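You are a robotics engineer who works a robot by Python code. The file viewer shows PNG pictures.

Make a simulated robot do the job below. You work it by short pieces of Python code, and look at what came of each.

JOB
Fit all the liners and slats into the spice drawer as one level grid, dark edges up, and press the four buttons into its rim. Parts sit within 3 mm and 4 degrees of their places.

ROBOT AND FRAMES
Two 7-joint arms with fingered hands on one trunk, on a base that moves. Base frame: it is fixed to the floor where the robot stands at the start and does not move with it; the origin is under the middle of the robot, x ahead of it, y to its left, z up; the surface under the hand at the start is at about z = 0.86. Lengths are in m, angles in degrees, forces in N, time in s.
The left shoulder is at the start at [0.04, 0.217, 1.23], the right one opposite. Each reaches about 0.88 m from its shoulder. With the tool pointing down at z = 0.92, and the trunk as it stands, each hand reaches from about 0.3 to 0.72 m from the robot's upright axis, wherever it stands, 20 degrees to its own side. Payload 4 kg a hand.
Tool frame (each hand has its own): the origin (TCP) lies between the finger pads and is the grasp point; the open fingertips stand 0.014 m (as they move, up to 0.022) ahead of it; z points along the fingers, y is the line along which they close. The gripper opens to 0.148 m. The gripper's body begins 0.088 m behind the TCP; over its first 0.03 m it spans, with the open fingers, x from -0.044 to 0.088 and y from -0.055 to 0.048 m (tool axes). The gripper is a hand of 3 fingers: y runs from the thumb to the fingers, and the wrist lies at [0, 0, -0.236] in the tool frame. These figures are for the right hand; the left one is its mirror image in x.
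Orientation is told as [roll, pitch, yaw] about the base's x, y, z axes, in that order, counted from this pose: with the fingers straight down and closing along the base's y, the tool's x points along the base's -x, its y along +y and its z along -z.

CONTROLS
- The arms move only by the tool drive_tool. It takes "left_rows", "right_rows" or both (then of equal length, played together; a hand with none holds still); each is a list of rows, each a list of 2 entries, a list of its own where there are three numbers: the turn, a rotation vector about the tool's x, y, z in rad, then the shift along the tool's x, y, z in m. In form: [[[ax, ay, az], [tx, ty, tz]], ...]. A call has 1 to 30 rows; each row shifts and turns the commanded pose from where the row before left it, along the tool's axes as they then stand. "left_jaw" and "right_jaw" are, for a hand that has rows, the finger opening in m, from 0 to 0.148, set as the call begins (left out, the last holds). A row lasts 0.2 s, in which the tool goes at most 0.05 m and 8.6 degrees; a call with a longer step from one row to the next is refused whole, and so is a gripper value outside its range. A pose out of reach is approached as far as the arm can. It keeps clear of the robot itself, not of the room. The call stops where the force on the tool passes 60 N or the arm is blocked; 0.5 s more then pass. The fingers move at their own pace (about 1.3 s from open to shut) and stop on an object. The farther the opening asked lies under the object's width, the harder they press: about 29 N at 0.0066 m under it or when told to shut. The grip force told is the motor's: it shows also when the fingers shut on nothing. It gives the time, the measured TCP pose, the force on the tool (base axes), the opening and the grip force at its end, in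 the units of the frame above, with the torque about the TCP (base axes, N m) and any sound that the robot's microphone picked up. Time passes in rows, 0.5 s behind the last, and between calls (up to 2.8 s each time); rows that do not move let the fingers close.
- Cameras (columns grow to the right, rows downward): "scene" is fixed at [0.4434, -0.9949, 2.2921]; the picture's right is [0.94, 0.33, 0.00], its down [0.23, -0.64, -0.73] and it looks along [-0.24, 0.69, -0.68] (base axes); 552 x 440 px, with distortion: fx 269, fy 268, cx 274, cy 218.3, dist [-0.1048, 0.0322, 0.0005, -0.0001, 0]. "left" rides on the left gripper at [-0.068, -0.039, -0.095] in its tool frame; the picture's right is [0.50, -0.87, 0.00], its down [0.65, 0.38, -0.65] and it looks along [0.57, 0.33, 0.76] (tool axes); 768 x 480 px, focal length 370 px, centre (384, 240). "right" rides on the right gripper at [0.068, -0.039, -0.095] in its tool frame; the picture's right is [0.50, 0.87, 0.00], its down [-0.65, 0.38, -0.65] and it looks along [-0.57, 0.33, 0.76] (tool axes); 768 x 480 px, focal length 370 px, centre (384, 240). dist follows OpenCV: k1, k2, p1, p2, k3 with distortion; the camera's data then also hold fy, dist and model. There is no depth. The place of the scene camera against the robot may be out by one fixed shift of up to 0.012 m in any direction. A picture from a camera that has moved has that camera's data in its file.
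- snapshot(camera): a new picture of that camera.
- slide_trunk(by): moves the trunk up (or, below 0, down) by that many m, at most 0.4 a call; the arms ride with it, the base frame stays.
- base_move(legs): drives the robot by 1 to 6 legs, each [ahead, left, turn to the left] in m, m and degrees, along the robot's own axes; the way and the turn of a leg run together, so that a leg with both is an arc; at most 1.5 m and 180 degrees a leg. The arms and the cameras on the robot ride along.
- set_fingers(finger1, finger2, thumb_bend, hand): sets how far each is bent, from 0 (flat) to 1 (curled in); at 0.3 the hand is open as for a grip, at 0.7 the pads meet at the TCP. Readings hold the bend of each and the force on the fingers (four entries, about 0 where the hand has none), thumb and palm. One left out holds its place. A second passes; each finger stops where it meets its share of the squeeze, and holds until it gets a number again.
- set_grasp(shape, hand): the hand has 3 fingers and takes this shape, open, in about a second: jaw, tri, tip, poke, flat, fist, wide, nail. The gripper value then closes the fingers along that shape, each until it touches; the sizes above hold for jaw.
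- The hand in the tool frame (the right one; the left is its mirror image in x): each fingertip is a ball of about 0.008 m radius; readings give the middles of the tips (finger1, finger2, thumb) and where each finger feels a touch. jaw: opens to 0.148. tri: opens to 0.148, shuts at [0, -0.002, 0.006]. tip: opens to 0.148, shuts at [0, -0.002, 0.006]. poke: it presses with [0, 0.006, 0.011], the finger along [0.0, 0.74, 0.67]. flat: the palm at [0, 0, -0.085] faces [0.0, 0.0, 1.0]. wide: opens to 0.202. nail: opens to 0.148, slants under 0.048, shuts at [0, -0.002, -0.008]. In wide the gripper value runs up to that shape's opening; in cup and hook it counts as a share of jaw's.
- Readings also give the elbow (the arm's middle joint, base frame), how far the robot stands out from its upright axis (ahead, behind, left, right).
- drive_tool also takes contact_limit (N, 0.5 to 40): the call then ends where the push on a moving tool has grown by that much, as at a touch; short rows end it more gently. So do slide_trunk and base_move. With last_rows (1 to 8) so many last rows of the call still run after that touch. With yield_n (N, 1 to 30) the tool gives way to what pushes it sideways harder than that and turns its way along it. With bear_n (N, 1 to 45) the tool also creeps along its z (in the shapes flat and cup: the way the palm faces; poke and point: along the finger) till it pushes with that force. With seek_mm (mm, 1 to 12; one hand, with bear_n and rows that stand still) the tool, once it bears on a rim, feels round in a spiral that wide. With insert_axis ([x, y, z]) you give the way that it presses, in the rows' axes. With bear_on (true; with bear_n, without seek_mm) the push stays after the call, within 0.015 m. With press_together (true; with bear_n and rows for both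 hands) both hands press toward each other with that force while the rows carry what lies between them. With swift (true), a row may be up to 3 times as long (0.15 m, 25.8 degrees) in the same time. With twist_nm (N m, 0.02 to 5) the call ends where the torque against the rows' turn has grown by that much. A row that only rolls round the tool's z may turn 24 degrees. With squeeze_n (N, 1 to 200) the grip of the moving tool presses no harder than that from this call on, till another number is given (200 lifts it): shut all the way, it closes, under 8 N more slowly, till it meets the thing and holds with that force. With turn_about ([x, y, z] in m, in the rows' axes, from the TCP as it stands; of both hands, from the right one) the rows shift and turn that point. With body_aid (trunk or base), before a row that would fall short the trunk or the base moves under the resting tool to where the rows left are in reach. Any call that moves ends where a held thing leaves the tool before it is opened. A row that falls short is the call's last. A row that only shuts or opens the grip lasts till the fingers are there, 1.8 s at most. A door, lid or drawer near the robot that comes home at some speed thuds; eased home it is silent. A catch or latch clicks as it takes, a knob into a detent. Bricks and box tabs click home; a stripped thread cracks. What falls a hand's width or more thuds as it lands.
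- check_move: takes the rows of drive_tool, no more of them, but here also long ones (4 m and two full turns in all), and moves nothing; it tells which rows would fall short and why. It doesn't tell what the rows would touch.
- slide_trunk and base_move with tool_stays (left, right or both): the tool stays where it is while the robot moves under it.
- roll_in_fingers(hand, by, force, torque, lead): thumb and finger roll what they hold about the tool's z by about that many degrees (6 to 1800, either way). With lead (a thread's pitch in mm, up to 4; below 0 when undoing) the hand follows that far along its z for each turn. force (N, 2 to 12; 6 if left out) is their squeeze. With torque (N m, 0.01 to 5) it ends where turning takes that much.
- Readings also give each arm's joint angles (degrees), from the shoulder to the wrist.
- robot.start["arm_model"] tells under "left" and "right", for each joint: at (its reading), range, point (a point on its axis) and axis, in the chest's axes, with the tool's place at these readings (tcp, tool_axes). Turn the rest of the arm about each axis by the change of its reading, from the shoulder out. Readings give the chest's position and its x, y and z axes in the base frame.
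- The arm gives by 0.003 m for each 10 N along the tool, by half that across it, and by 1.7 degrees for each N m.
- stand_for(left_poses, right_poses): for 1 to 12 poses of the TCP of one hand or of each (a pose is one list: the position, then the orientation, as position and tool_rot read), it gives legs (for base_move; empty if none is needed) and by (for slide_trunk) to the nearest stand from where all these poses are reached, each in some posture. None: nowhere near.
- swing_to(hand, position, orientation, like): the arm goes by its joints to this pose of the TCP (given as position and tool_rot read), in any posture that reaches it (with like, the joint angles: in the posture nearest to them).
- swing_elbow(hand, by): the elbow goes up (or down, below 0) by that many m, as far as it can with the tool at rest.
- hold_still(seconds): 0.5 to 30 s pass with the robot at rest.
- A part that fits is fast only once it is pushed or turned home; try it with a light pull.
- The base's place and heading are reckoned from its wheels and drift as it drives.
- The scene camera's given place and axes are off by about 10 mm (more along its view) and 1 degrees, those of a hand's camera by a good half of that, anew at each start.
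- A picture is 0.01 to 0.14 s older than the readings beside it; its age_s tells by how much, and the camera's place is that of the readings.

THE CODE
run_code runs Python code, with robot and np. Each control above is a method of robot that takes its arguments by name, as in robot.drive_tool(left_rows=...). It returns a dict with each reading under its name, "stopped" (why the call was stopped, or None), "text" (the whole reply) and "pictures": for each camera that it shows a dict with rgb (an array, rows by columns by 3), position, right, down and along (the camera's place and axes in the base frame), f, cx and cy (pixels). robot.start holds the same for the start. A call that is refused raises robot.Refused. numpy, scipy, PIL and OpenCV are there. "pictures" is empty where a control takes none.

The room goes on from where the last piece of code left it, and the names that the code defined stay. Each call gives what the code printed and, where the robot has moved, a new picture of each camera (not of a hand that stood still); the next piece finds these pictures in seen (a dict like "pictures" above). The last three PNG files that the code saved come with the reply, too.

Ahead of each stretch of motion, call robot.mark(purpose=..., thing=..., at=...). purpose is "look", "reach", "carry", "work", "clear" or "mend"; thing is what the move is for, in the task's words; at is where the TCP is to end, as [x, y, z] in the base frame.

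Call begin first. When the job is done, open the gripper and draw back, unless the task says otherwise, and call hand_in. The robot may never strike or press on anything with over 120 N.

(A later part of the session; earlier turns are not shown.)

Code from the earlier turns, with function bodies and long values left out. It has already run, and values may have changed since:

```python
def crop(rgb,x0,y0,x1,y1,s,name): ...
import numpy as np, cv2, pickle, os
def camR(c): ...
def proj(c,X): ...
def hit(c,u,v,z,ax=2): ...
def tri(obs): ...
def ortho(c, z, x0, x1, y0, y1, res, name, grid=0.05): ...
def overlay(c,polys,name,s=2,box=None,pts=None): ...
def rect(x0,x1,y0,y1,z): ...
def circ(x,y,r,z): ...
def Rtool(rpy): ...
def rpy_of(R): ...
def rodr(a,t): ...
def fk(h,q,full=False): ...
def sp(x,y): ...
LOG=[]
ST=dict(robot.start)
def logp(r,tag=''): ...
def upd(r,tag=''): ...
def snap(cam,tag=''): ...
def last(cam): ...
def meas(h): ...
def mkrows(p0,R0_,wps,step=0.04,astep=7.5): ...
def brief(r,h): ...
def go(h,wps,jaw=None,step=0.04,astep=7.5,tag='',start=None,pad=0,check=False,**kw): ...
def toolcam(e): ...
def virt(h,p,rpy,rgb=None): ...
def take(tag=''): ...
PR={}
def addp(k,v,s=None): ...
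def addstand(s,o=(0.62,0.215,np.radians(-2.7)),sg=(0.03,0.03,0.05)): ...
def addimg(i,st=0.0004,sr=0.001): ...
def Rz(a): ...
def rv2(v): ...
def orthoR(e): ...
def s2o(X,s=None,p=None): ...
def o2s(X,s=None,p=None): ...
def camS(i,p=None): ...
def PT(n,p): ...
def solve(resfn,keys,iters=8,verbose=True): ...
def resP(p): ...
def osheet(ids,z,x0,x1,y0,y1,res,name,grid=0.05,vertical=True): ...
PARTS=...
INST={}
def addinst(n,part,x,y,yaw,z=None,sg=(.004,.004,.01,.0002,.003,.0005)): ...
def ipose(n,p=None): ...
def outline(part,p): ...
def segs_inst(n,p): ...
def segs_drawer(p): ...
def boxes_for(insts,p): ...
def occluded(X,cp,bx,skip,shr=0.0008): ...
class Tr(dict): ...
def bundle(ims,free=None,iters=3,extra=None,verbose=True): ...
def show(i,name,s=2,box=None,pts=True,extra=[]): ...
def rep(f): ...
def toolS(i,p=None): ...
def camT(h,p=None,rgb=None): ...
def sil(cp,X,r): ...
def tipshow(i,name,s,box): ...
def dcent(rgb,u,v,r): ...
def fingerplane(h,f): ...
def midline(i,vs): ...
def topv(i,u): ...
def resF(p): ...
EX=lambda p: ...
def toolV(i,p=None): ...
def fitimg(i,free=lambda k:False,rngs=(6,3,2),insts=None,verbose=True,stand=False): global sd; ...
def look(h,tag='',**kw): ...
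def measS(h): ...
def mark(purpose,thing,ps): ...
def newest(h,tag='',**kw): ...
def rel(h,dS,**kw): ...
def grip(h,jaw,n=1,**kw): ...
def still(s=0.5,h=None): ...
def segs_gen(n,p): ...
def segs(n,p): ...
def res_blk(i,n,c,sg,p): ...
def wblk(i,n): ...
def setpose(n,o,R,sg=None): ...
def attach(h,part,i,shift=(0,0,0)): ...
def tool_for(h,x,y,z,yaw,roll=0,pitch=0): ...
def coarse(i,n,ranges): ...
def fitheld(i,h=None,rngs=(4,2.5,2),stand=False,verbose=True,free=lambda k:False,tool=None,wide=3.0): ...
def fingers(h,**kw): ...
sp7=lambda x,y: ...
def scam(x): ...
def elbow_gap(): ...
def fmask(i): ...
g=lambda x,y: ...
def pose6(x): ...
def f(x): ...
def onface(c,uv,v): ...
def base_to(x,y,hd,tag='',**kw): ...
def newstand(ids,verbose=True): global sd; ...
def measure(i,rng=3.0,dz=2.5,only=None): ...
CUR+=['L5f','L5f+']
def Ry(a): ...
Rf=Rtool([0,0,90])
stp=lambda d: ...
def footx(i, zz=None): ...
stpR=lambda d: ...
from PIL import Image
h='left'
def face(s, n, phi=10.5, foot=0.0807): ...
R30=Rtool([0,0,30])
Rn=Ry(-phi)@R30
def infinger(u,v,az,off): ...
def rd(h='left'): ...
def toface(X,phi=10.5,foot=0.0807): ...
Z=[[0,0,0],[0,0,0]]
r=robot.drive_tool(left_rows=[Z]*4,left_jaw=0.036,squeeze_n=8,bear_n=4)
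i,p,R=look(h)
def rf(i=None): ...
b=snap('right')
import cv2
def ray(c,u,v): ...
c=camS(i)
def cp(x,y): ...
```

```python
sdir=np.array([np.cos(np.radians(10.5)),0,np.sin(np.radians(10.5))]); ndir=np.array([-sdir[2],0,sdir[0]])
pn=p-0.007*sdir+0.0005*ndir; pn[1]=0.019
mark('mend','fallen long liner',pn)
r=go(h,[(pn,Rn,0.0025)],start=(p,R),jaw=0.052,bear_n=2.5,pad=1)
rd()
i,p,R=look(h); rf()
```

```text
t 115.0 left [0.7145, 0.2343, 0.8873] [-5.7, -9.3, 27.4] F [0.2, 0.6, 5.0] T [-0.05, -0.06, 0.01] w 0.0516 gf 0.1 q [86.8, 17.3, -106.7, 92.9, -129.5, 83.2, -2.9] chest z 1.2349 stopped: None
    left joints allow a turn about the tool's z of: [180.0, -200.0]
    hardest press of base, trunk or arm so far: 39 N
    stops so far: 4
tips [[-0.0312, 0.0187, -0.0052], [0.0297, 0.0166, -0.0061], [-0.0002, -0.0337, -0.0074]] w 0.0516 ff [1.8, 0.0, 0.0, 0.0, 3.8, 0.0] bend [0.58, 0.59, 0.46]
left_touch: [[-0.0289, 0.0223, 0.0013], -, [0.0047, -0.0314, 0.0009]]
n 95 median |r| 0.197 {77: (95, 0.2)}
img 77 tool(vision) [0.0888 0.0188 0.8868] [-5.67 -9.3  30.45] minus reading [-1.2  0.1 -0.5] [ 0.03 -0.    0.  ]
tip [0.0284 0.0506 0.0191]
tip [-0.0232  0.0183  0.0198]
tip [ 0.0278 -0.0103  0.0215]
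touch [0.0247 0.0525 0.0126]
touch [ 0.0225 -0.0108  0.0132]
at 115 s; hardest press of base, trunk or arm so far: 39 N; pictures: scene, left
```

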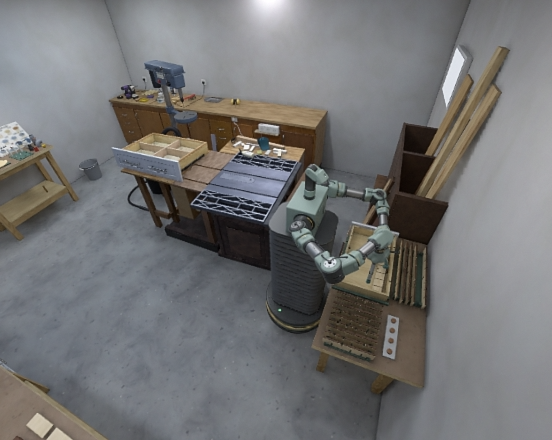

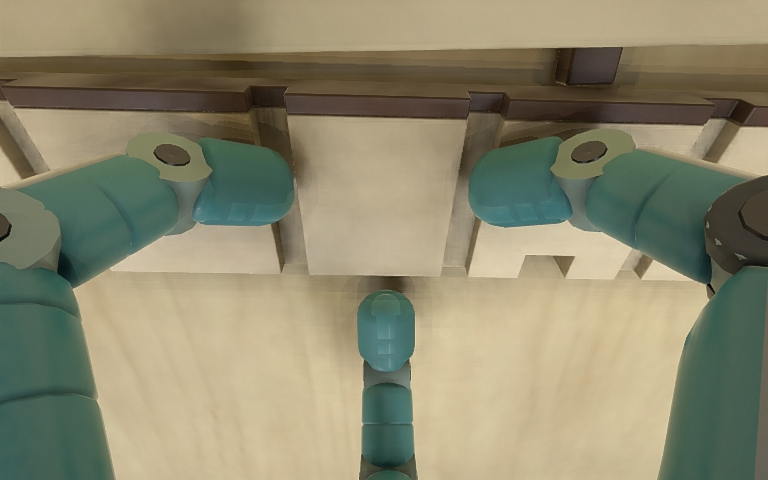

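```python
mark('mend','fallen long liner',p+np.array([-0.016,0,-0.004]))
r=robot.drive_tool(left_rows=[Z]*2,left_jaw=0.042,squeeze_n=5,bear_n=4); upd(r); brief(r,h)
rd()
i,p,R=look(h); rf()
```

```text
t 115.7 left [0.7146, 0.2358, 0.887] [-5.6, -9.3, 27.3] F [1.9, 0.4, 2.1] T [0.06, -0.02, -0.04] w 0.0479 gf 5.1 q [86.7, 17.3, -106.8, 92.8, -129.5, 83.2, -3.1] chest z 1.2349 stopped: None
    left joints allow a turn about the tool's z of: [180.0, -200.0]
    hardest press of base, trunk or arm so far: 39 N
    stops so far: 4
tips [[-0.0296, 0.017, -0.0065], [0.024, 0.0144, -0.0094], [0.0, -0.0322, -0.0072]] w 0.0479 ff [7.3, 0.0, 0.0, 0.0, 5.6, 0.0] bend [0.59, 0.64, 0.49]
left_touch: [[-0.0277, 0.0146, 0.0006], -, [-0.0017, -0.0293, 0.0003]]
n 93 median |r| 0.146 {78: (93, 0.15)}
img 78 tool(vision) [0.0891 0.0196 0.8857] [-5.4  -9.21 30.28] minus reading [-1.  -0.6 -1.3] [ 0.2   0.09 -0.07]
tip [0.0281 0.0491 0.0193]
tip [-0.0171  0.0201  0.0221]
tip [ 0.0269 -0.0083  0.02  ]
touch [0.0276 0.046  0.0122]
touch [ 0.0269 -0.005   0.0125]
at 116 s; hardest press of base, trunk or arm so far: 39 N; pictures: scene, left
```

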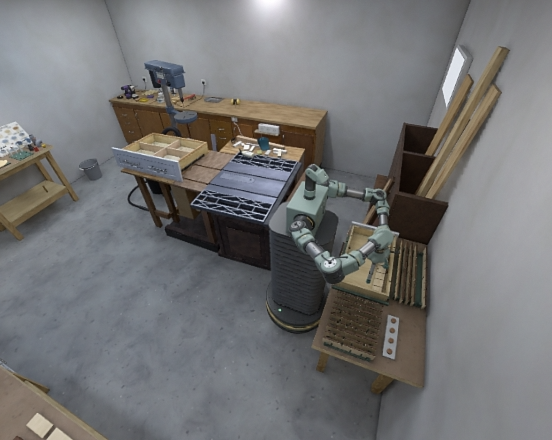

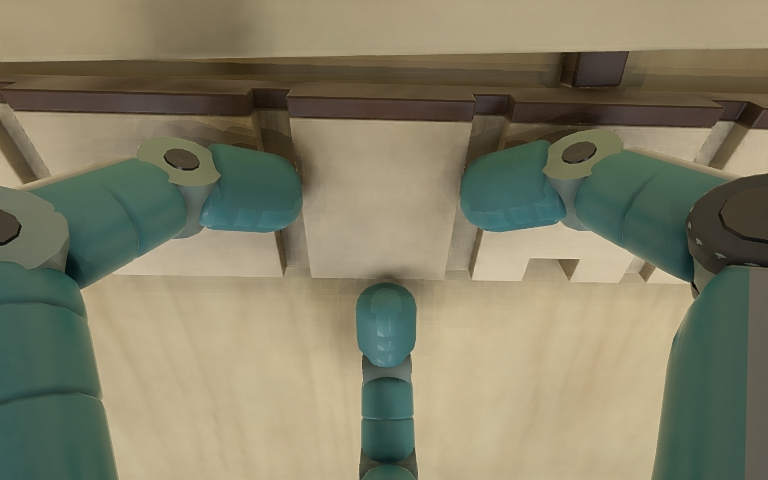

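```python
p1=p+np.array([-0.005,0,-0.002]); p2=p+np.array([-0.018,0,-0.0035])
r=go(h,[(p1,Ry(-6)@R30,0.002),(p2,Ry(-1)@R30,0.003)],start=(p,R),bear_n=3,astep=2)
rd()
i,p,R=look(h)
for t in np.array(ST['left_fingertips']): print(np.round(p+R@t,4))
b=snap('right'); crop(b['rgb'],360,100,640,300,5,'/tmp/b.png')
```

```text
t 117.9 left [0.6962, 0.2362, 0.8858] [-0.8, -0.8, 27.3] F [3.6, 1.2, 2.6] T [-0.01, -0.08, 0.03] w 0.0471 gf 5.2 q [86.3, 16.5, -105.4, 87.5, -119.4, 86.4, -11.8] chest z 1.2353 stopped: None
    left joints allow a turn about the tool's z of: [160.0, -210.0]
    hardest press of base, trunk or arm so far: 39 N
    stops so far: 4
tips [[-0.0283, 0.0177, -0.0076], [0.0229, 0.0123, -0.0105], [-0.0002, -0.0319, -0.0078]] w 0.0471 ff [5.5, 0.0, 0.0, 0.0, 5.6, 0.0] bend [0.6, 0.65, 0.49]
left_touch: [[-0.028, 0.0131, -0.0002], -, [-0.0025, -0.0287, -0.0014]]
n 100 median |r| 0.136 {79: (100, 0.13)}
img 79 tool(vision) [0.0706 0.0189 0.8844] [-0.81 -0.74 30.37] minus reading [-1.  -0.8 -1.4] [-0.01  0.06  0.02]
[0.086  0.0485 0.8921]
[0.0445 0.018  0.8944]
[ 0.0868 -0.0085  0.8926]
at 118 s; hardest press of base, trunk or arm so far: 39 N; pictures: scene, left, b.png
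```

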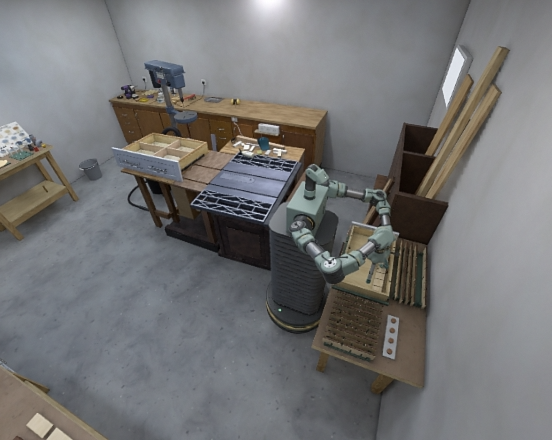

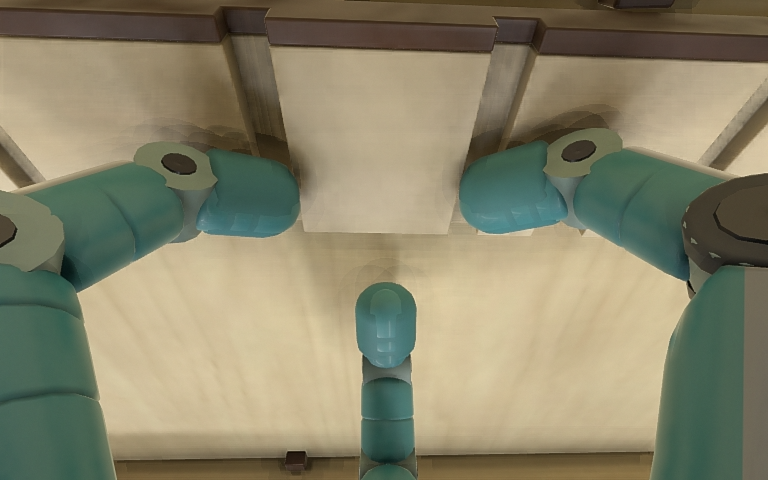

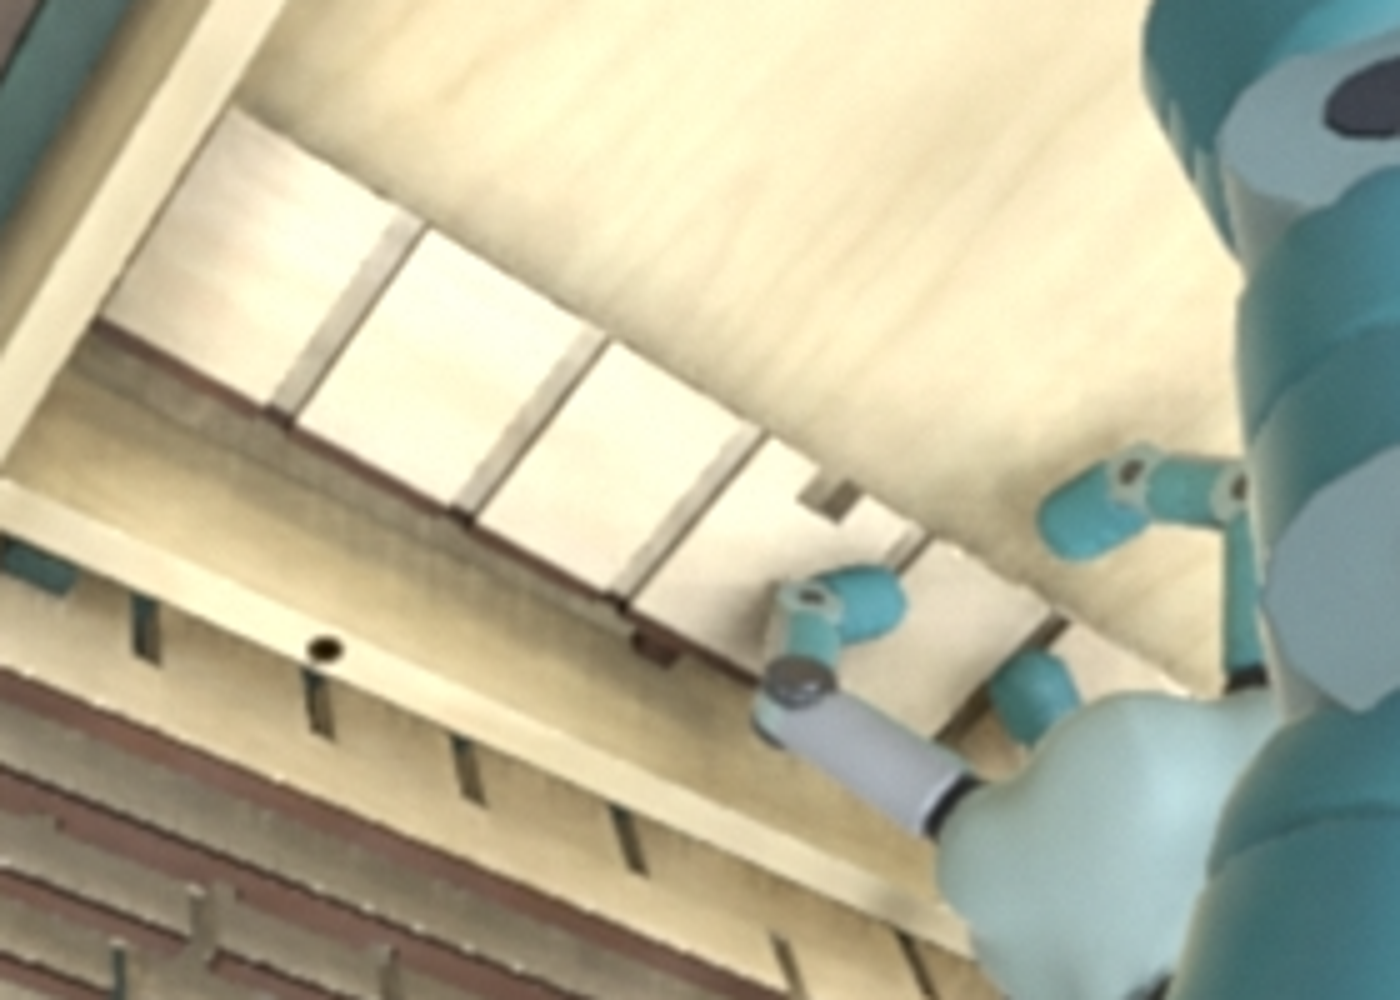

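```python
c=camS(i)
print('bottom edge',[np.round(hit(c,*uv,0.8830),4) for uv in [(304,231),(448,233),(479,234),(532,235)]])
for z in (0.8832,0.888,0.893):
    print(z,'top edge',[np.round(hit(c,*uv,z),4) for uv in [(0,11),(220,18),(267,19),(496,27),(540,28),(767,36)]])
print([(k,LOG[k]['cam'],LOG[k]['tag']) for k in range(44,len(LOG))])
ims=[]
for k in (45,49,52,51):
    ims.append(LOG[k]['rgb'] if LOG[k]['rgb'].shape[0]==480 else np.zeros((480,768,3),np.uint8))
Image.fromarray(np.vstack([np.hstack(ims[:2]),np.hstack(ims[2:])])).save('/tmp/a.png')
```

```text
bottom edge [array([0.07  , 0.0435, 0.883 ]), array([ 6.85e-02, -6.00e-04,  8.83e-01]), array([ 0.0679, -0.0103,  0.883 ]), array([ 0.0672, -0.0269,  0.883 ])]
0.8832 top edge [array([0.1281, 0.0966, 0.8832]), array([0.1265, 0.0526, 0.8832]), array([0.1263, 0.043 , 0.8832]), array([ 0.1244, -0.0048,  0.8832]), array([ 0.1242, -0.0141,  0.8832]), array([ 0.1222, -0.0637,  0.8832])]
0.888 top edge [array([0.1288, 0.0924, 0.888 ]), array([0.1273, 0.0508, 0.888 ]), array([0.127 , 0.0417, 0.888 ]), array([ 0.1253, -0.0034,  0.888 ]), array([ 0.125 , -0.0123,  0.888 ]), array([ 0.1232, -0.0591,  0.888 ])]
0.893 top edge [array([0.1295, 0.0881, 0.893 ]), array([0.1281, 0.049 , 0.893 ]), array([0.1278, 0.0404, 0.893 ]), array([ 0.1262, -0.002 ,  0.893 ]), array([ 0.126 , -0.0103,  0.893 ]), array([ 0.1242, -0.0544,  0.893 ])]
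[(44, 'left', 'eased'), (45, 'left', 'fallen'), (46, 'scene', ''), (47, 'scene', 'turned'), (48, 'right', 'turned'), (49, 'left', 'turned'), (50, 'scene', 'home2'), (51, 'right', 'home2'), (52, 'left', 'home2'), (53, 'left', 'pre drag'), (54, 'left', 'dragged'), (55, 'left', 'splayed'), (56, 'left', 'pull'), (57, 'left', 'pull'), (58, 'left', 'flat'), (59, 'left', 'pull'), (60, 'left', 'pull'), (61, 'left', 'pull'), (62, 'right', 'pull'), (63, 'left', 'V'), (64, 'left', 'V'), (65, 'left', 'V'), (66, 'left', 'V'), (67, 'left', ''), (68, 'right', ''), (69, 'scene', ''), (70, 'scene', ''), (71, 'right', ''), (72, 'left', ''), (73, 'right', ''), (74, 'left', ''), (75, 'left', ''), (76, 'right', ''), (77, 'left', ''), (78, 'left', ''), (79, 'left', ''), (80, 'right', '')]
at 118 s; hardest press of base, trunk or arm so far: 39 N; pictures: a.png
```

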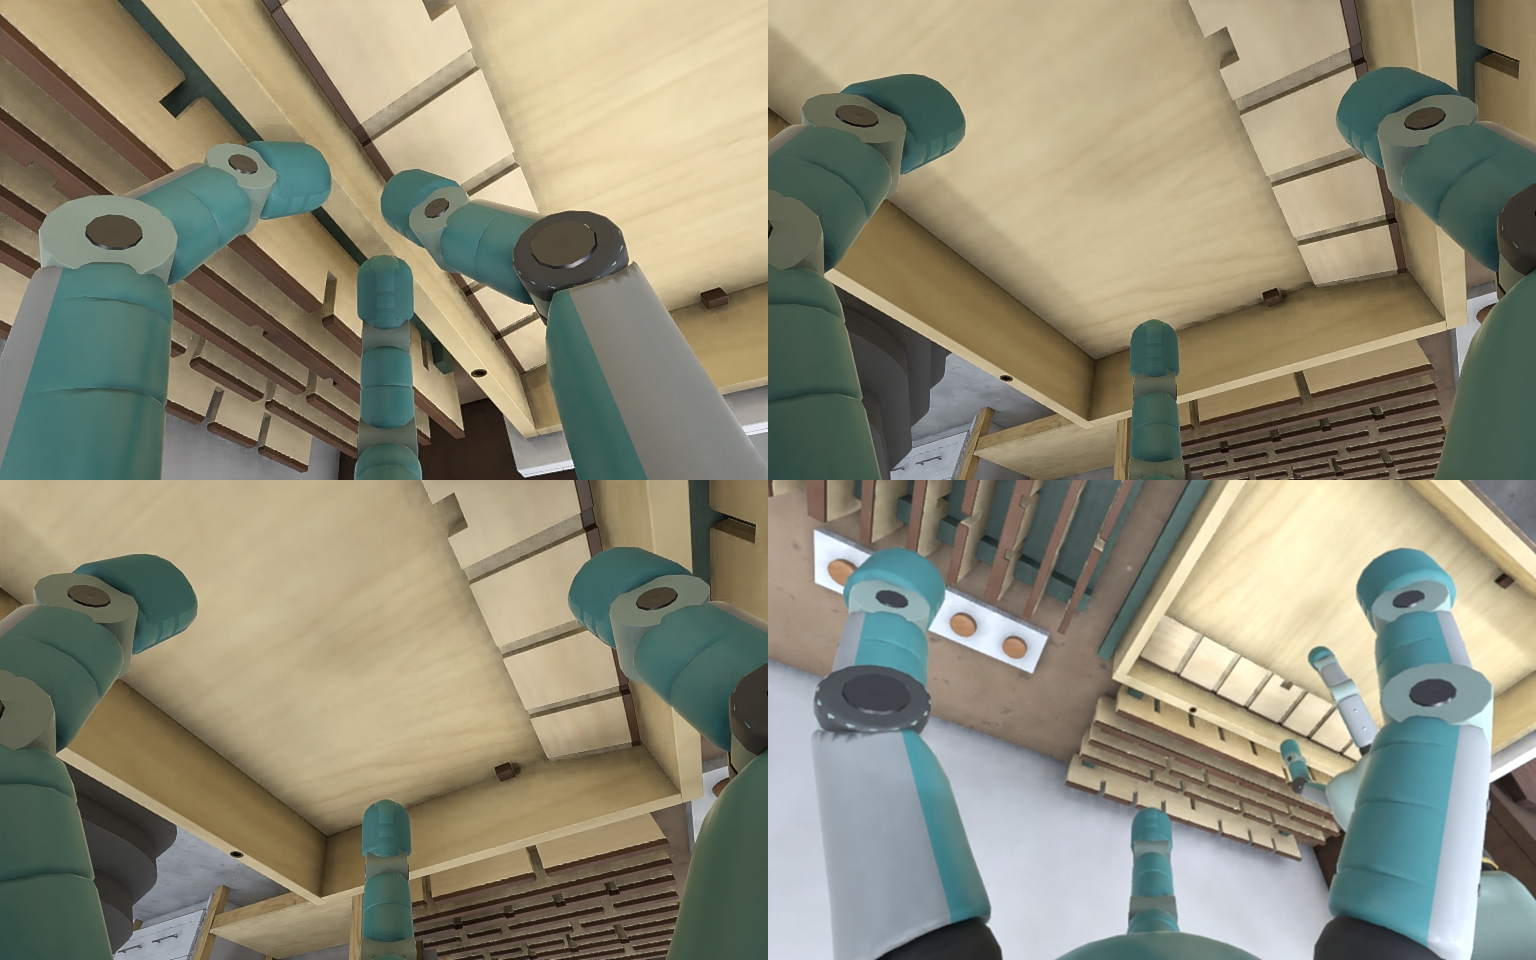

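```python
ph=np.array([0.1315-0.078,0.020,0.9125])
mark('mend','fallen long liner',ph)
r=go(h,[(p+np.array([0,0,0.002]),R),(p+np.array([-0.003,0,0.014]),R),(ph+np.array([-0.004,0,0]),Rf)],start=(p,R),jaw=0.053,squeeze_n=12)
r=fingers(h,finger1=0.56,finger2=0.56,thumb_bend=0.32)
rd()
i,p,R=look(h)
for t in np.array(ST['left_fingertips']): print(np.round(p+R@t,4))
```

```text
t 120.5 left [0.6754, 0.2369, 0.9108] [0.0, -0.5, 86.8] F [0.0, 0.6, 0.8] T [0.01, -0.01, 0.0] w 0.0525 gf 0.0 q [84.5, 18.5, -97.6, 93.3, -125.9, 97.5, 46.4] chest z 1.2353 stopped: None
    left joints allow a turn about the tool's z of: [220.0, -150.0]
    hardest press of base, trunk or arm so far: 39 N
    stops so far: 4
t 121.9 left [0.6753, 0.2367, 0.9104] [0.0, -0.4, 86.6] F [-0.2, 0.4, 1.1] T [-0.02, 0.01, 0.03] w 0.0583 gf 0.0 q [84.5, 18.5, -97.6, 93.3, -125.8, 97.5, 46.3] chest z 1.2353 stopped: None
    hardest press of base, trunk or arm so far: 39 N
    stops so far: 4
   tips [[-0.0238, 0.0141, 0.001], [0.0226, 0.0136, 0.0004], [0.0001, -0.0557, 0.0059]] ff [0.0, 0.0, 0.1, 0.0, 0.0, 0.1] bend [0.61, 0.61, 0.44] None
tips [[-0.0238, 0.0141, 0.001], [0.0226, 0.0136, 0.0004], [0.0001, -0.0557, 0.0059]] w 0.0583 ff [0.0, 0.0, 0.1, 0.0, 0.0, 0.1] bend [0.61, 0.61, 0.44]
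n 176 median |r| 0.085 {81: (176, 0.09)}
img 81 tool(vision) [0.05   0.0182 0.912 ] [-8.000e-02 -3.300e-01  8.971e+01] minus reading [-0.8 -0.8  1.6] [-0.08  0.07  0.06]
[0.036  0.0421 0.9112]
[ 0.0363 -0.0043  0.9115]
[0.1057 0.0179 0.9062]
at 122 s; hardest press of base, trunk or arm so far: 39 N; pictures: scene, left
```

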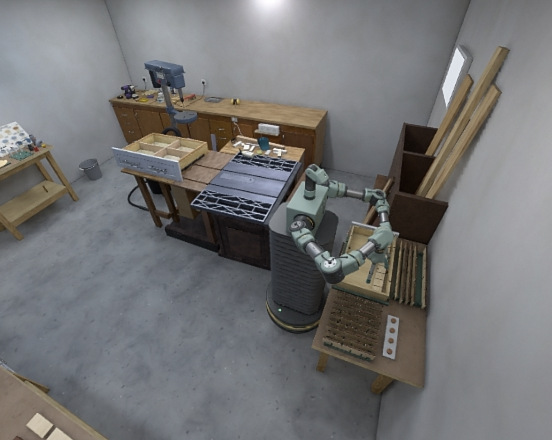

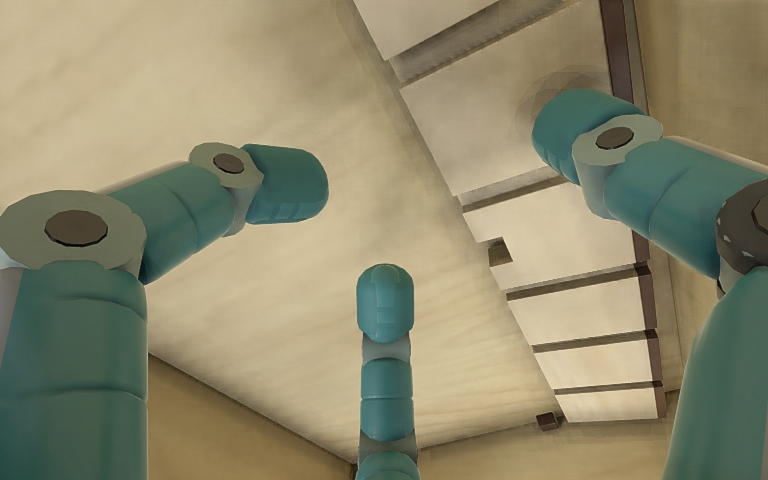

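```python
i,p,R=look(h)
print(ST['time_s'],LOG[i]['tips'],ST['left_bend'])
for t in np.array(LOG[i]['tips']): print(np.round(p+R@t,4))
Image.fromarray(LOG[i]['rgb']).save('/tmp/a.png')
```

```text
n 178 median |r| 0.082 {82: (178, 0.08)}
img 82 tool(vision) [0.05   0.0182 0.912 ] [-8.000e-02 -3.300e-01  8.971e+01] minus reading [-0.8 -0.8  1.6] [-0.08  0.07  0.06]
121.9 [[-0.0238, 0.0141, 0.001], [0.0226, 0.0136, 0.0004], [0.0001, -0.0557, 0.0059]] [0.61, 0.61, 0.44]
[0.036  0.0421 0.9112]
[ 0.0363 -0.0043  0.9115]
[0.1057 0.0179 0.9062]
at 122 s; hardest press of base, trunk or arm so far: 39 N; pictures: a.png
```

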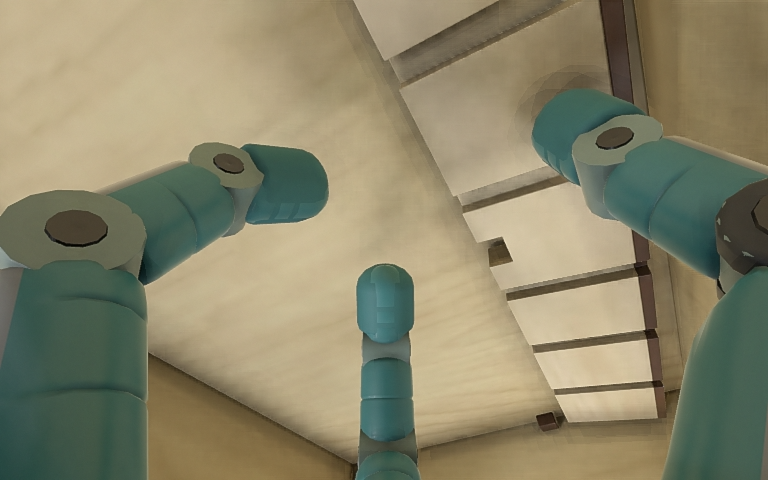

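```python
r=go(h,[(np.array([0.0525,0.020,0.910]),Rf)],start=(p,R),pad=1)
rd()
i,p,R=look(h)
for t in np.array(ST['left_fingertips']): print(np.round(p+R@t,4))
```

```text
t 123.0 left [0.6767, 0.2399, 0.9104] [-0.2, 0.0, 87.2] F [0.7, 0.5, -0.1] T [0.0, 0.01, 0.01] w 0.0756 gf 0.1 q [84.1, 18.9, -97.5, 93.1, -126.0, 96.9, 46.6] chest z 1.2353 stopped: None
    left joints allow a turn about the tool's z of: [220.0, -150.0]
    hardest press of base, trunk or arm so far: 39 N
    stops so far: 4
tips [[-0.0295, 0.0167, 0.0059], [0.029, 0.0169, 0.0064], [-0.0003, -0.0696, 0.0071]] w 0.0756 ff [0.2, 0.0, 0.0, 0.0, 0.0, 0.1] bend [0.56, 0.56, 0.45]
n 162 median |r| 0.085 {83: (162, 0.08)}
img 83 tool(vision) [0.0517 0.0205 0.9096] [-0.24  0.11 90.24] minus reading [-0.3 -1.8 -0.8] [-0.04  0.11 -0.01]
[0.0349 0.0499 0.9035]
[ 0.035  -0.0086  0.9031]
[0.1214 0.0211 0.9027]
at 123 s; hardest press of base, trunk or arm so far: 39 N; pictures: scene, left
```

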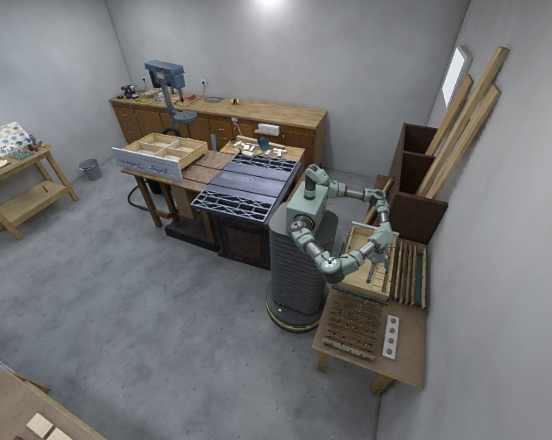

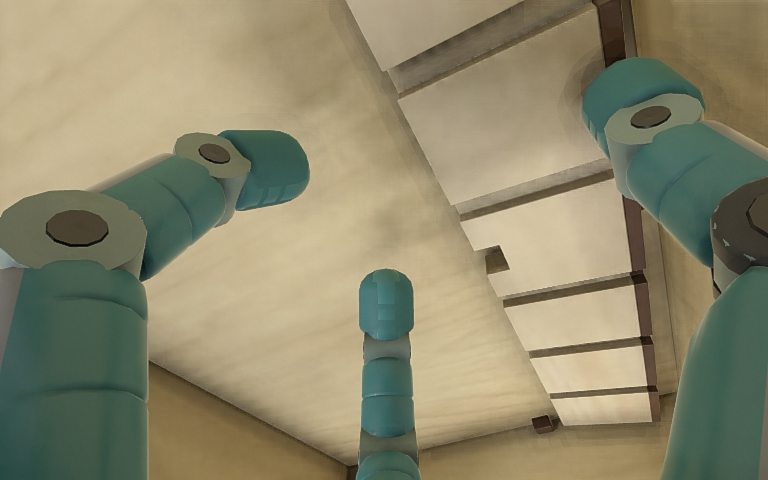

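```python
r=still(1.0,h)
rd()
i,p,R=look(h)
for t in np.array(ST['left_fingertips']): print(np.round(p+R@t,4))
crop(LOG[i]['rgb'],500,0,768,300,4,'/tmp/a.png')
```

```text
t 124.0 left [0.6767, 0.2401, 0.9105] [-0.2, 0.0, 87.2] F [0.7, 0.4, -0.3] T [0.0, 0.03, -0.01] w 0.0853 gf 0.1 q [84.1, 18.9, -97.5, 93.1, -126.0, 96.9, 46.6] chest z 1.2353 stopped: None
    hardest press of base, trunk or arm so far: 39 N
    stops so far: 4
   tips [[-0.0295, 0.0167, 0.0059], [0.029, 0.0169, 0.0064], [0.0002, -0.0791, 0.006]] ff [0.0, 0.0, 0.0, 0.0, 0.1, 0.1] bend [0.56, 0.56, 0.34]
tips [[-0.0295, 0.0167, 0.0059], [0.029, 0.0169, 0.0064], [0.0002, -0.0791, 0.006]] w 0.0853 ff [0.0, 0.0, 0.0, 0.0, 0.1, 0.1] bend [0.56, 0.56, 0.34]
n 162 median |r| 0.084 {84: (162, 0.08)}
img 84 tool(vision) [0.0518 0.0206 0.9096] [-0.24  0.1  90.24] minus reading [-0.2 -1.9 -0.9] [-0.04  0.1  -0.01]
[0.035  0.0501 0.9036]
[ 0.035  -0.0084  0.9032]
[0.1309 0.0208 0.9039]
at 124 s; hardest press of base, trunk or arm so far: 39 N; pictures: scene, left, a.png
```

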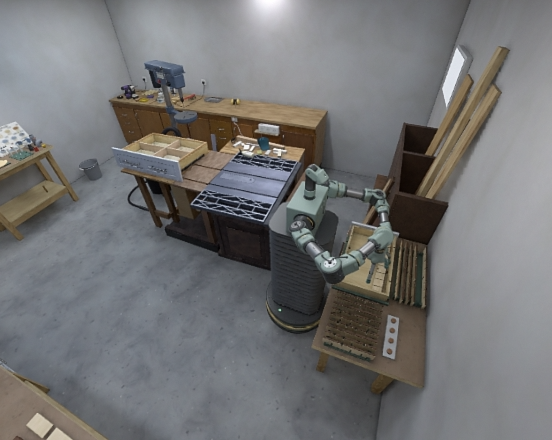

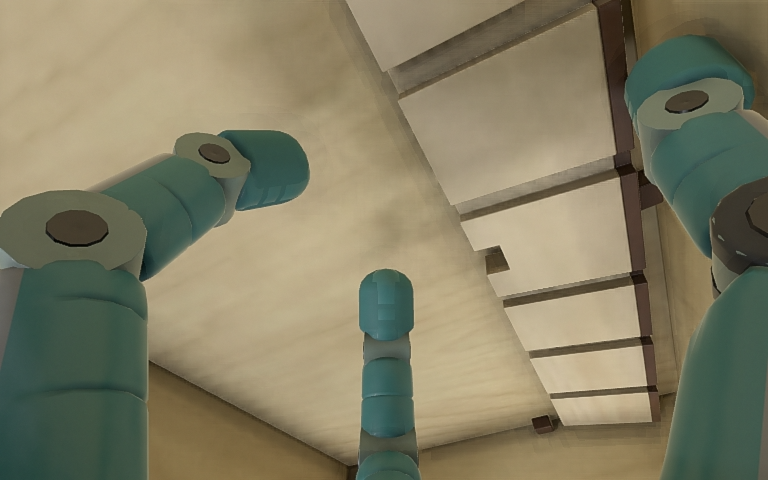

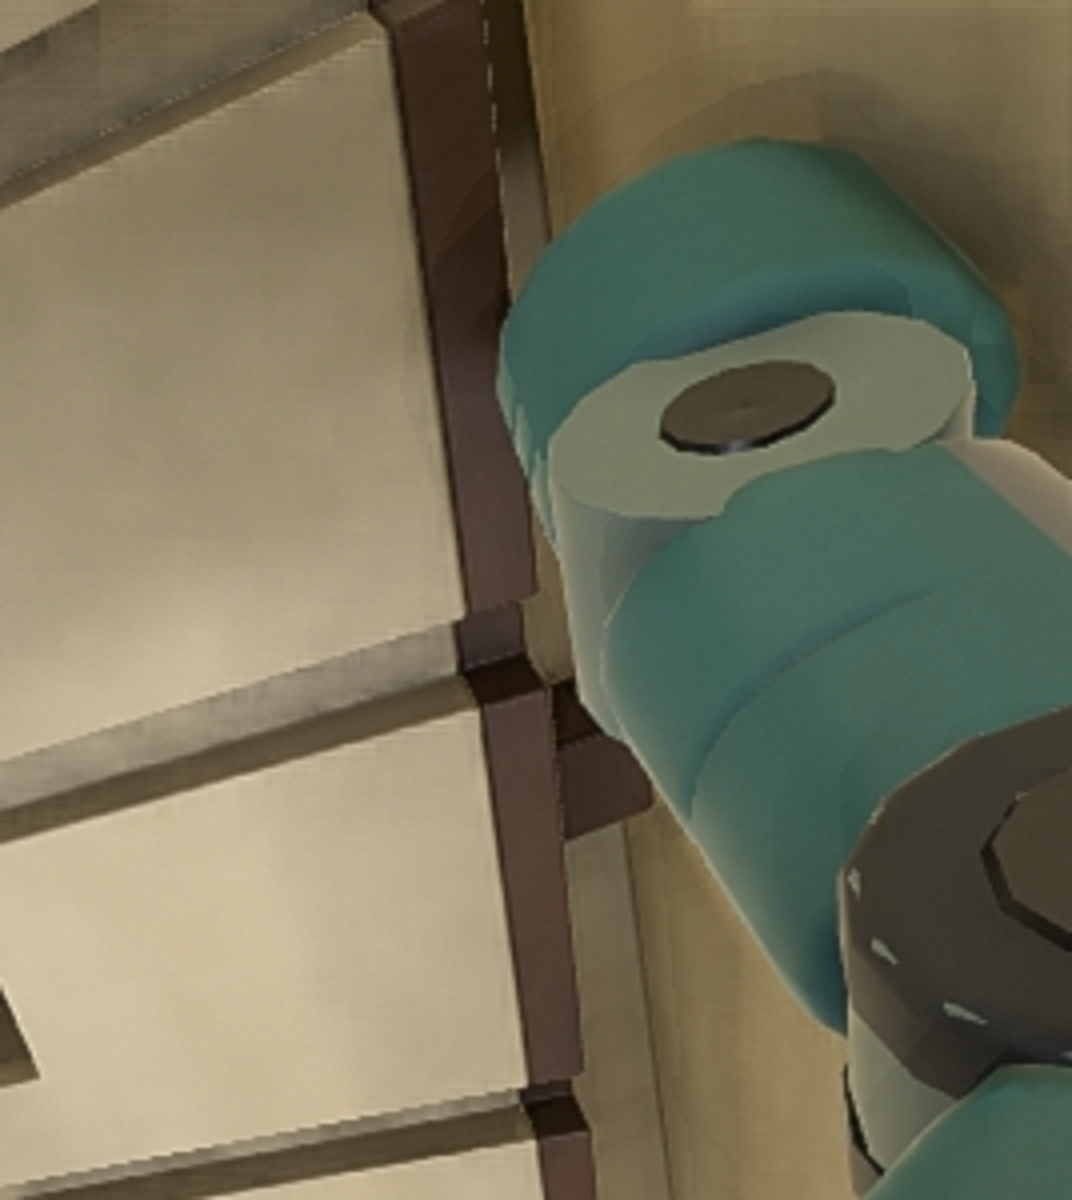

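```python
mark('mend','fallen long liner',p+np.array([0.001,0,-0.011]))
r=go(h,[(p+np.array([0.0012,0,-0.004]),Rf,0.004),(p+np.array([0.0012,0,-0.0125]),Rf,0.0012)],start=(p,R),contact_limit=1.5)
rd()
i,p,R=look(h)
def rs():
    for t in np.array(ST[h+'_fingertips']): print('tip',np.round(p+R@t,4))
    if 'left_touch' in ST['text'] or 'right_touch' in ST['text']:
        for t in ST.get(h+'_touch') or []:
            if t is not None: print('touch',np.round(p+R@np.array(t),4))
rs()
```

```text
t 124.8 left [0.6747, 0.2401, 0.9095] [0.1, 0.0, 87.1] F [-4.3, 0.0, 0.4] T [0.0, 0.05, -0.02] w 0.0887 gf 2.8 q [84.0, 18.9, -97.5, 93.2, -125.9, 97.0, 46.6] chest z 1.2364 stopped: stopped in row 1 (left hand): the force on the tool changed by as much as was asked; the commanded pose now lies on the row's line, as far along as the tool got
    left joints allow a turn about the tool's z of: [220.0, -150.0]
    hardest press of base, trunk or arm so far: 39 N
    stops so far: 4
    stopped in row 1 (left hand): the force on the tool changed by as much as was asked; the commanded pose now lies on the row's line, as far along as the tool got
tips [[-0.0295, 0.0167, 0.0059], [0.029, 0.0169, 0.0064], [0.0, -0.0833, 0.0061]] w 0.0887 ff [0.0, 0.0, 0.0, 0.1, 4.8, 0.0] bend [0.56, 0.56, 0.32]
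left_touch: [-, -, [0.0019, -0.0912, 0.0106]]
n 155 median |r| 0.079 {85: (155, 0.08)}
img 85 tool(vision) [0.0496 0.0199 0.9094] [1.000e-02 5.000e-02 9.019e+01] minus reading [-0.4 -2.5 -0.1] [-0.09  0.05  0.04]
tip [0.0328 0.0493 0.9034]
tip [ 0.0328 -0.0092  0.903 ]
tip [0.1329 0.0201 0.9032]
touch [0.1408 0.0182 0.8987]
at 125 s; hardest press of base, trunk or arm so far: 39 N; pictures: scene, left
```

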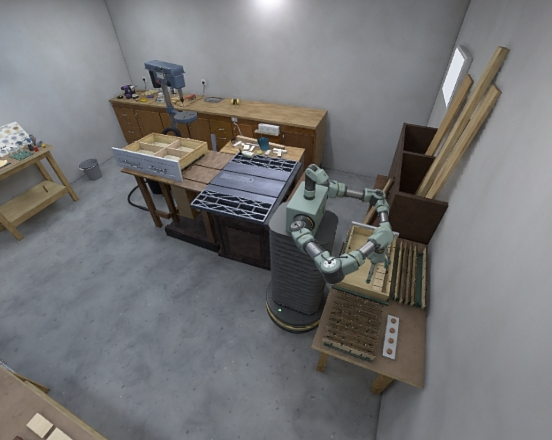

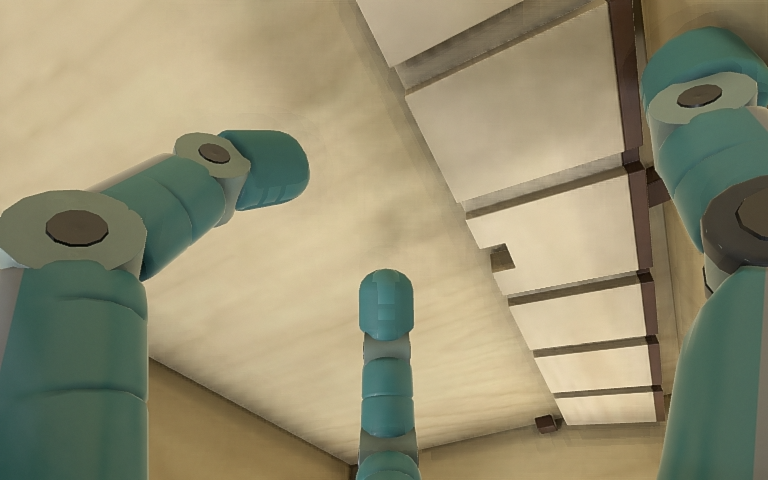

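```python
r=go(h,[(p+np.array([-0.003,0,-0.0045]),Rf,0.005)],start=(p,R),pad=1)
rd()
i,p,R=look(h); rs()
```

```text
t 126.0 left [0.6707, 0.2403, 0.9068] [-0.3, 0.1, 87.1] F [-6.5, 1.1, 1.7] T [-0.03, -0.14, 0.04] w 0.0915 gf 3.3 q [83.6, 19.0, -97.6, 94.0, -126.6, 96.7, 47.6] chest z 1.235 stopped: None
    left joints allow a turn about the tool's z of: [220.0, -150.0]
    hardest press of base, trunk or arm so far: 39 N
    stops so far: 4
tips [[-0.0295, 0.0167, 0.0059], [0.029, 0.0169, 0.0064], [0.0001, -0.0858, 0.0042]] w 0.0915 ff [0.1, 0.0, 0.1, 0.0, 6.6, 0.0] bend [0.56, 0.56, 0.33]
left_touch: [-, -, [0.0011, -0.0941, 0.0092]]
n 165 median |r| 0.132 {86: (165, 0.13)}
img 86 tool(vision) [0.0461 0.0205 0.9064] [-0.45  0.11 90.21] minus reading [ 0.1 -1.8 -0.4] [-0.15  0.01  0.06]
tip [0.0293 0.05   0.9003]
tip [ 0.0293 -0.0085  0.8999]
tip [0.1319 0.0207 0.9029]
touch [0.1402 0.0198 0.898 ]
at 126 s; hardest press of base, trunk or arm so far: 39 N; pictures: scene, left
```

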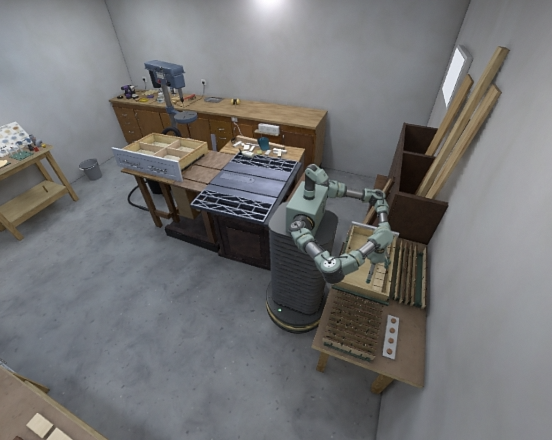

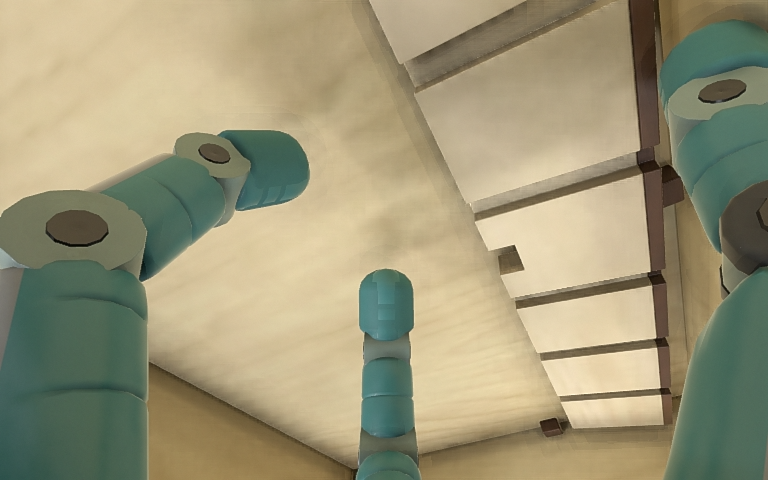

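```python
r=go(h,[(p+np.array([-0.003,0,-0.004]),Rf,0.003),(p+np.array([-0.005,0,-0.009]),Rf,0.003)],start=(p,R),pad=1)
rd()
i,p,R=look(h); rs()
```

```text
t 127.7 left [0.6698, 0.2401, 0.9001] [-0.7, -0.1, 86.8] F [0.8, 1.1, 7.5] T [-0.07, -0.58, 0.07] w 0.0916 gf 6.2 q [83.0, 19.1, -98.0, 94.4, -127.4, 96.1, 47.9] chest z 1.2351 stopped: None
    left joints allow a turn about the tool's z of: [230.0, -150.0]
    hardest press of base, trunk or arm so far: 39 N
    stops so far: 4
tips [[-0.0295, 0.0167, 0.0059], [0.029, 0.0169, 0.0064], [-0.0004, -0.086, 0.0056]] w 0.0916 ff [0.0, 0.0, 0.0, 0.0, 11.3, 0.1] bend [0.56, 0.56, 0.31]
left_touch: [-, -, [-0.0008, -0.0865, 0.009]]
n 155 median |r| 0.069 {87: (155, 0.07)}
img 87 tool(vision) [0.0457 0.0204 0.8998] [-6.200e-01 -3.000e-02  8.989e+01] minus reading [ 0.6 -1.7 -0.3] [0.08 0.07 0.04]
tip [0.0291 0.05   0.8937]
tip [ 0.0288 -0.0085  0.8932]
tip [0.1317 0.0207 0.8951]
touch [0.1323 0.0211 0.8917]
at 128 s; hardest press of base, trunk or arm so far: 39 N; pictures: scene, left
```

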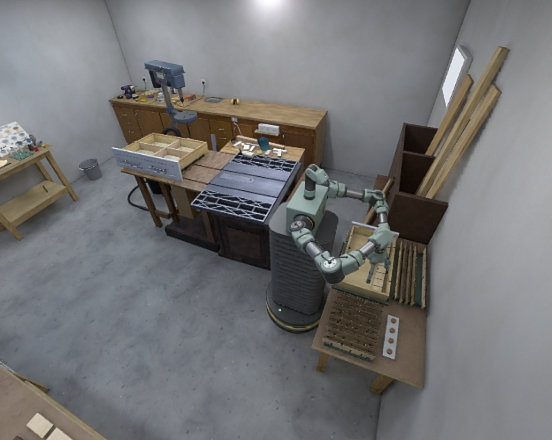

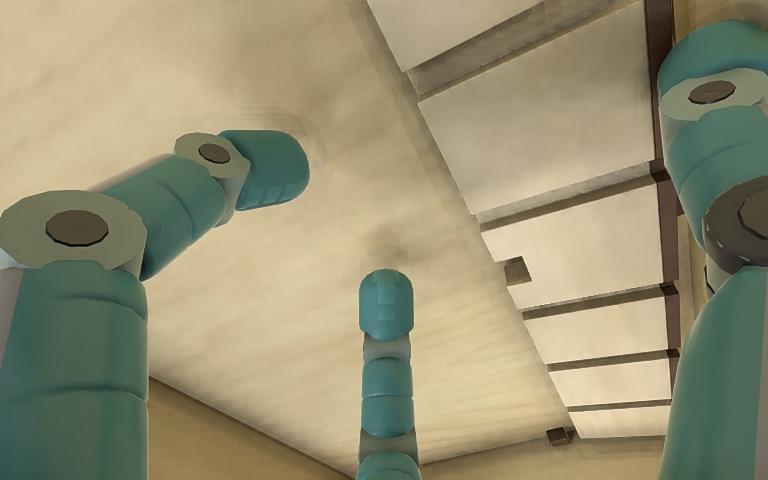

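```python
c=camS(i); print('bottom edge before',[np.round(hit(c,*uv,0.8830),4) for uv in [(418,101),(476,213),(578,436)]])
mark('mend','fallen long liner',p+np.array([-0.008,0,0]))
r=go(h,[(p+np.array([-0.008,0,0.0005]),R,0.002)],start=(p,R),contact_limit=14)
rd()
i,p,R=look(h); rs()
```

```text
bottom edge before [array([0.0707, 0.0438, 0.883 ]), array([ 0.0701, -0.0012,  0.883 ]), array([ 0.0591, -0.2195,  0.883 ])]
t 129.3 left [0.6635, 0.2405, 0.8987] [-0.2, 0.0, 86.6] F [4.6, -0.9, 4.6] T [-0.06, -0.42, -0.03] w 0.0968 gf 3.4 q [82.8, 19.6, -98.0, 96.3, -127.7, 96.3, 49.1] chest z 1.2351 stopped: None
    left joints allow a turn about the tool's z of: [230.0, -150.0]
    hardest press of base, trunk or arm so far: 39 N
    stops so far: 4
tips [[-0.0295, 0.0167, 0.0059], [0.029, 0.0169, 0.0064], [-0.0005, -0.0915, 0.0012]] w 0.0968 ff [0.1, 0.0, 0.0, 0.0, 6.0, 0.0] bend [0.56, 0.56, 0.32]
left_touch: [-, -, [0.0001, -0.0892, 0.0071]]
n 163 median |r| 0.121 {88: (163, 0.12)}
img 88 tool(vision) [0.0372 0.0203 0.8981] [-3.500e-01  1.000e-02  8.972e+01] minus reading [-1.6 -1.9 -0.6] [-0.15  0.01  0.07]
tip [0.0207 0.0499 0.8921]
tip [ 0.0202 -0.0086  0.8916]
tip [0.1287 0.0204 0.8974]
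touch [0.1265 0.0198 0.8915]
at 129 s; hardest press of base, trunk or arm so far: 39 N; pictures: scene, left
```

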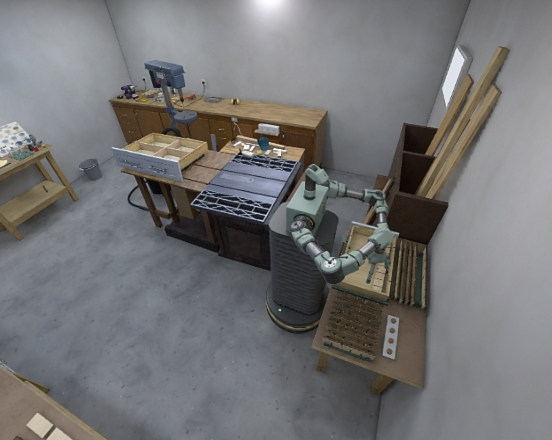

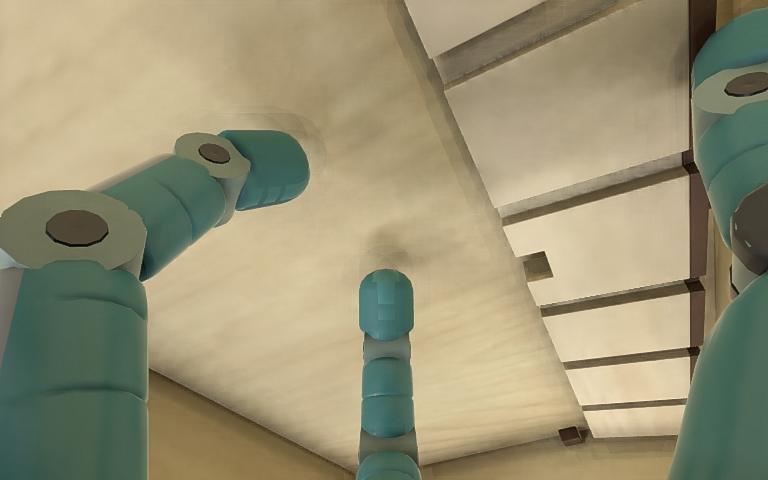

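```python
print(INST.get('L5f'), type(PARTS), list(PARTS.keys()) if hasattr(PARTS,'keys') else '')
print(PARTS['L5'] if 'L5' in PARTS else '')
PR['L5f.x']-=0.0095; PR['L5f.yaw']=np.pi/2-np.radians(2.15); PR['L5f.roll']+=np.radians(1.5)
for k in (84,88):
    fitimg(k,free=lambda n,k=k: n.startswith('L5f') or n.startswith(f'i{k}_'),insts=CUR+['L5f'])
    o,Rr=ipose('L5f')[:2]
    print({n:round(PR['L5f.'+n],4) for n in ('x','y','dz')},np.degrees([PR['L5f.yaw'],PR['L5f.roll'],PR['L5f.pitch']]))
    print(o,Rr)
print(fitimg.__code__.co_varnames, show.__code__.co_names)
```

```text
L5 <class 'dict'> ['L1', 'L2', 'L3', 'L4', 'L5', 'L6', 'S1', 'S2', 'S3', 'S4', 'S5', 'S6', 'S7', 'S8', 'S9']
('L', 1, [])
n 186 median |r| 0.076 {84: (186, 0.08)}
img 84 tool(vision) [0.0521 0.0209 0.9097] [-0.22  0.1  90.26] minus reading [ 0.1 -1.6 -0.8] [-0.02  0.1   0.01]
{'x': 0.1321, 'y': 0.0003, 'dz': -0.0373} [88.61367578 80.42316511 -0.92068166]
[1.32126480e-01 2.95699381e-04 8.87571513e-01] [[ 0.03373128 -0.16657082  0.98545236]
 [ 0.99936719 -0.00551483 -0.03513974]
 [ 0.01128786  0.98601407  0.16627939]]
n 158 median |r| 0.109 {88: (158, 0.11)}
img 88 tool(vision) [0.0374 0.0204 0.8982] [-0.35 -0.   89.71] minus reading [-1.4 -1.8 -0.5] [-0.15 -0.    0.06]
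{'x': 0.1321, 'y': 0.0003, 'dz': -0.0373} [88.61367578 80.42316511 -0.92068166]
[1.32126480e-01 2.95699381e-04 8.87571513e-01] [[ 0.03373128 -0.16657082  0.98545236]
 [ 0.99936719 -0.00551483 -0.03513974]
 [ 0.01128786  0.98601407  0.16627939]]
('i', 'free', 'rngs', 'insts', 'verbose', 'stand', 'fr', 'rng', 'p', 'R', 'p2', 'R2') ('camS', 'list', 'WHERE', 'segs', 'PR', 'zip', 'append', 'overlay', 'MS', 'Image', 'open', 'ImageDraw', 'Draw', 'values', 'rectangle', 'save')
at 129 s; hardest press of base, trunk or arm so far: 39 N; pictures: none, as the robot has not moved
```

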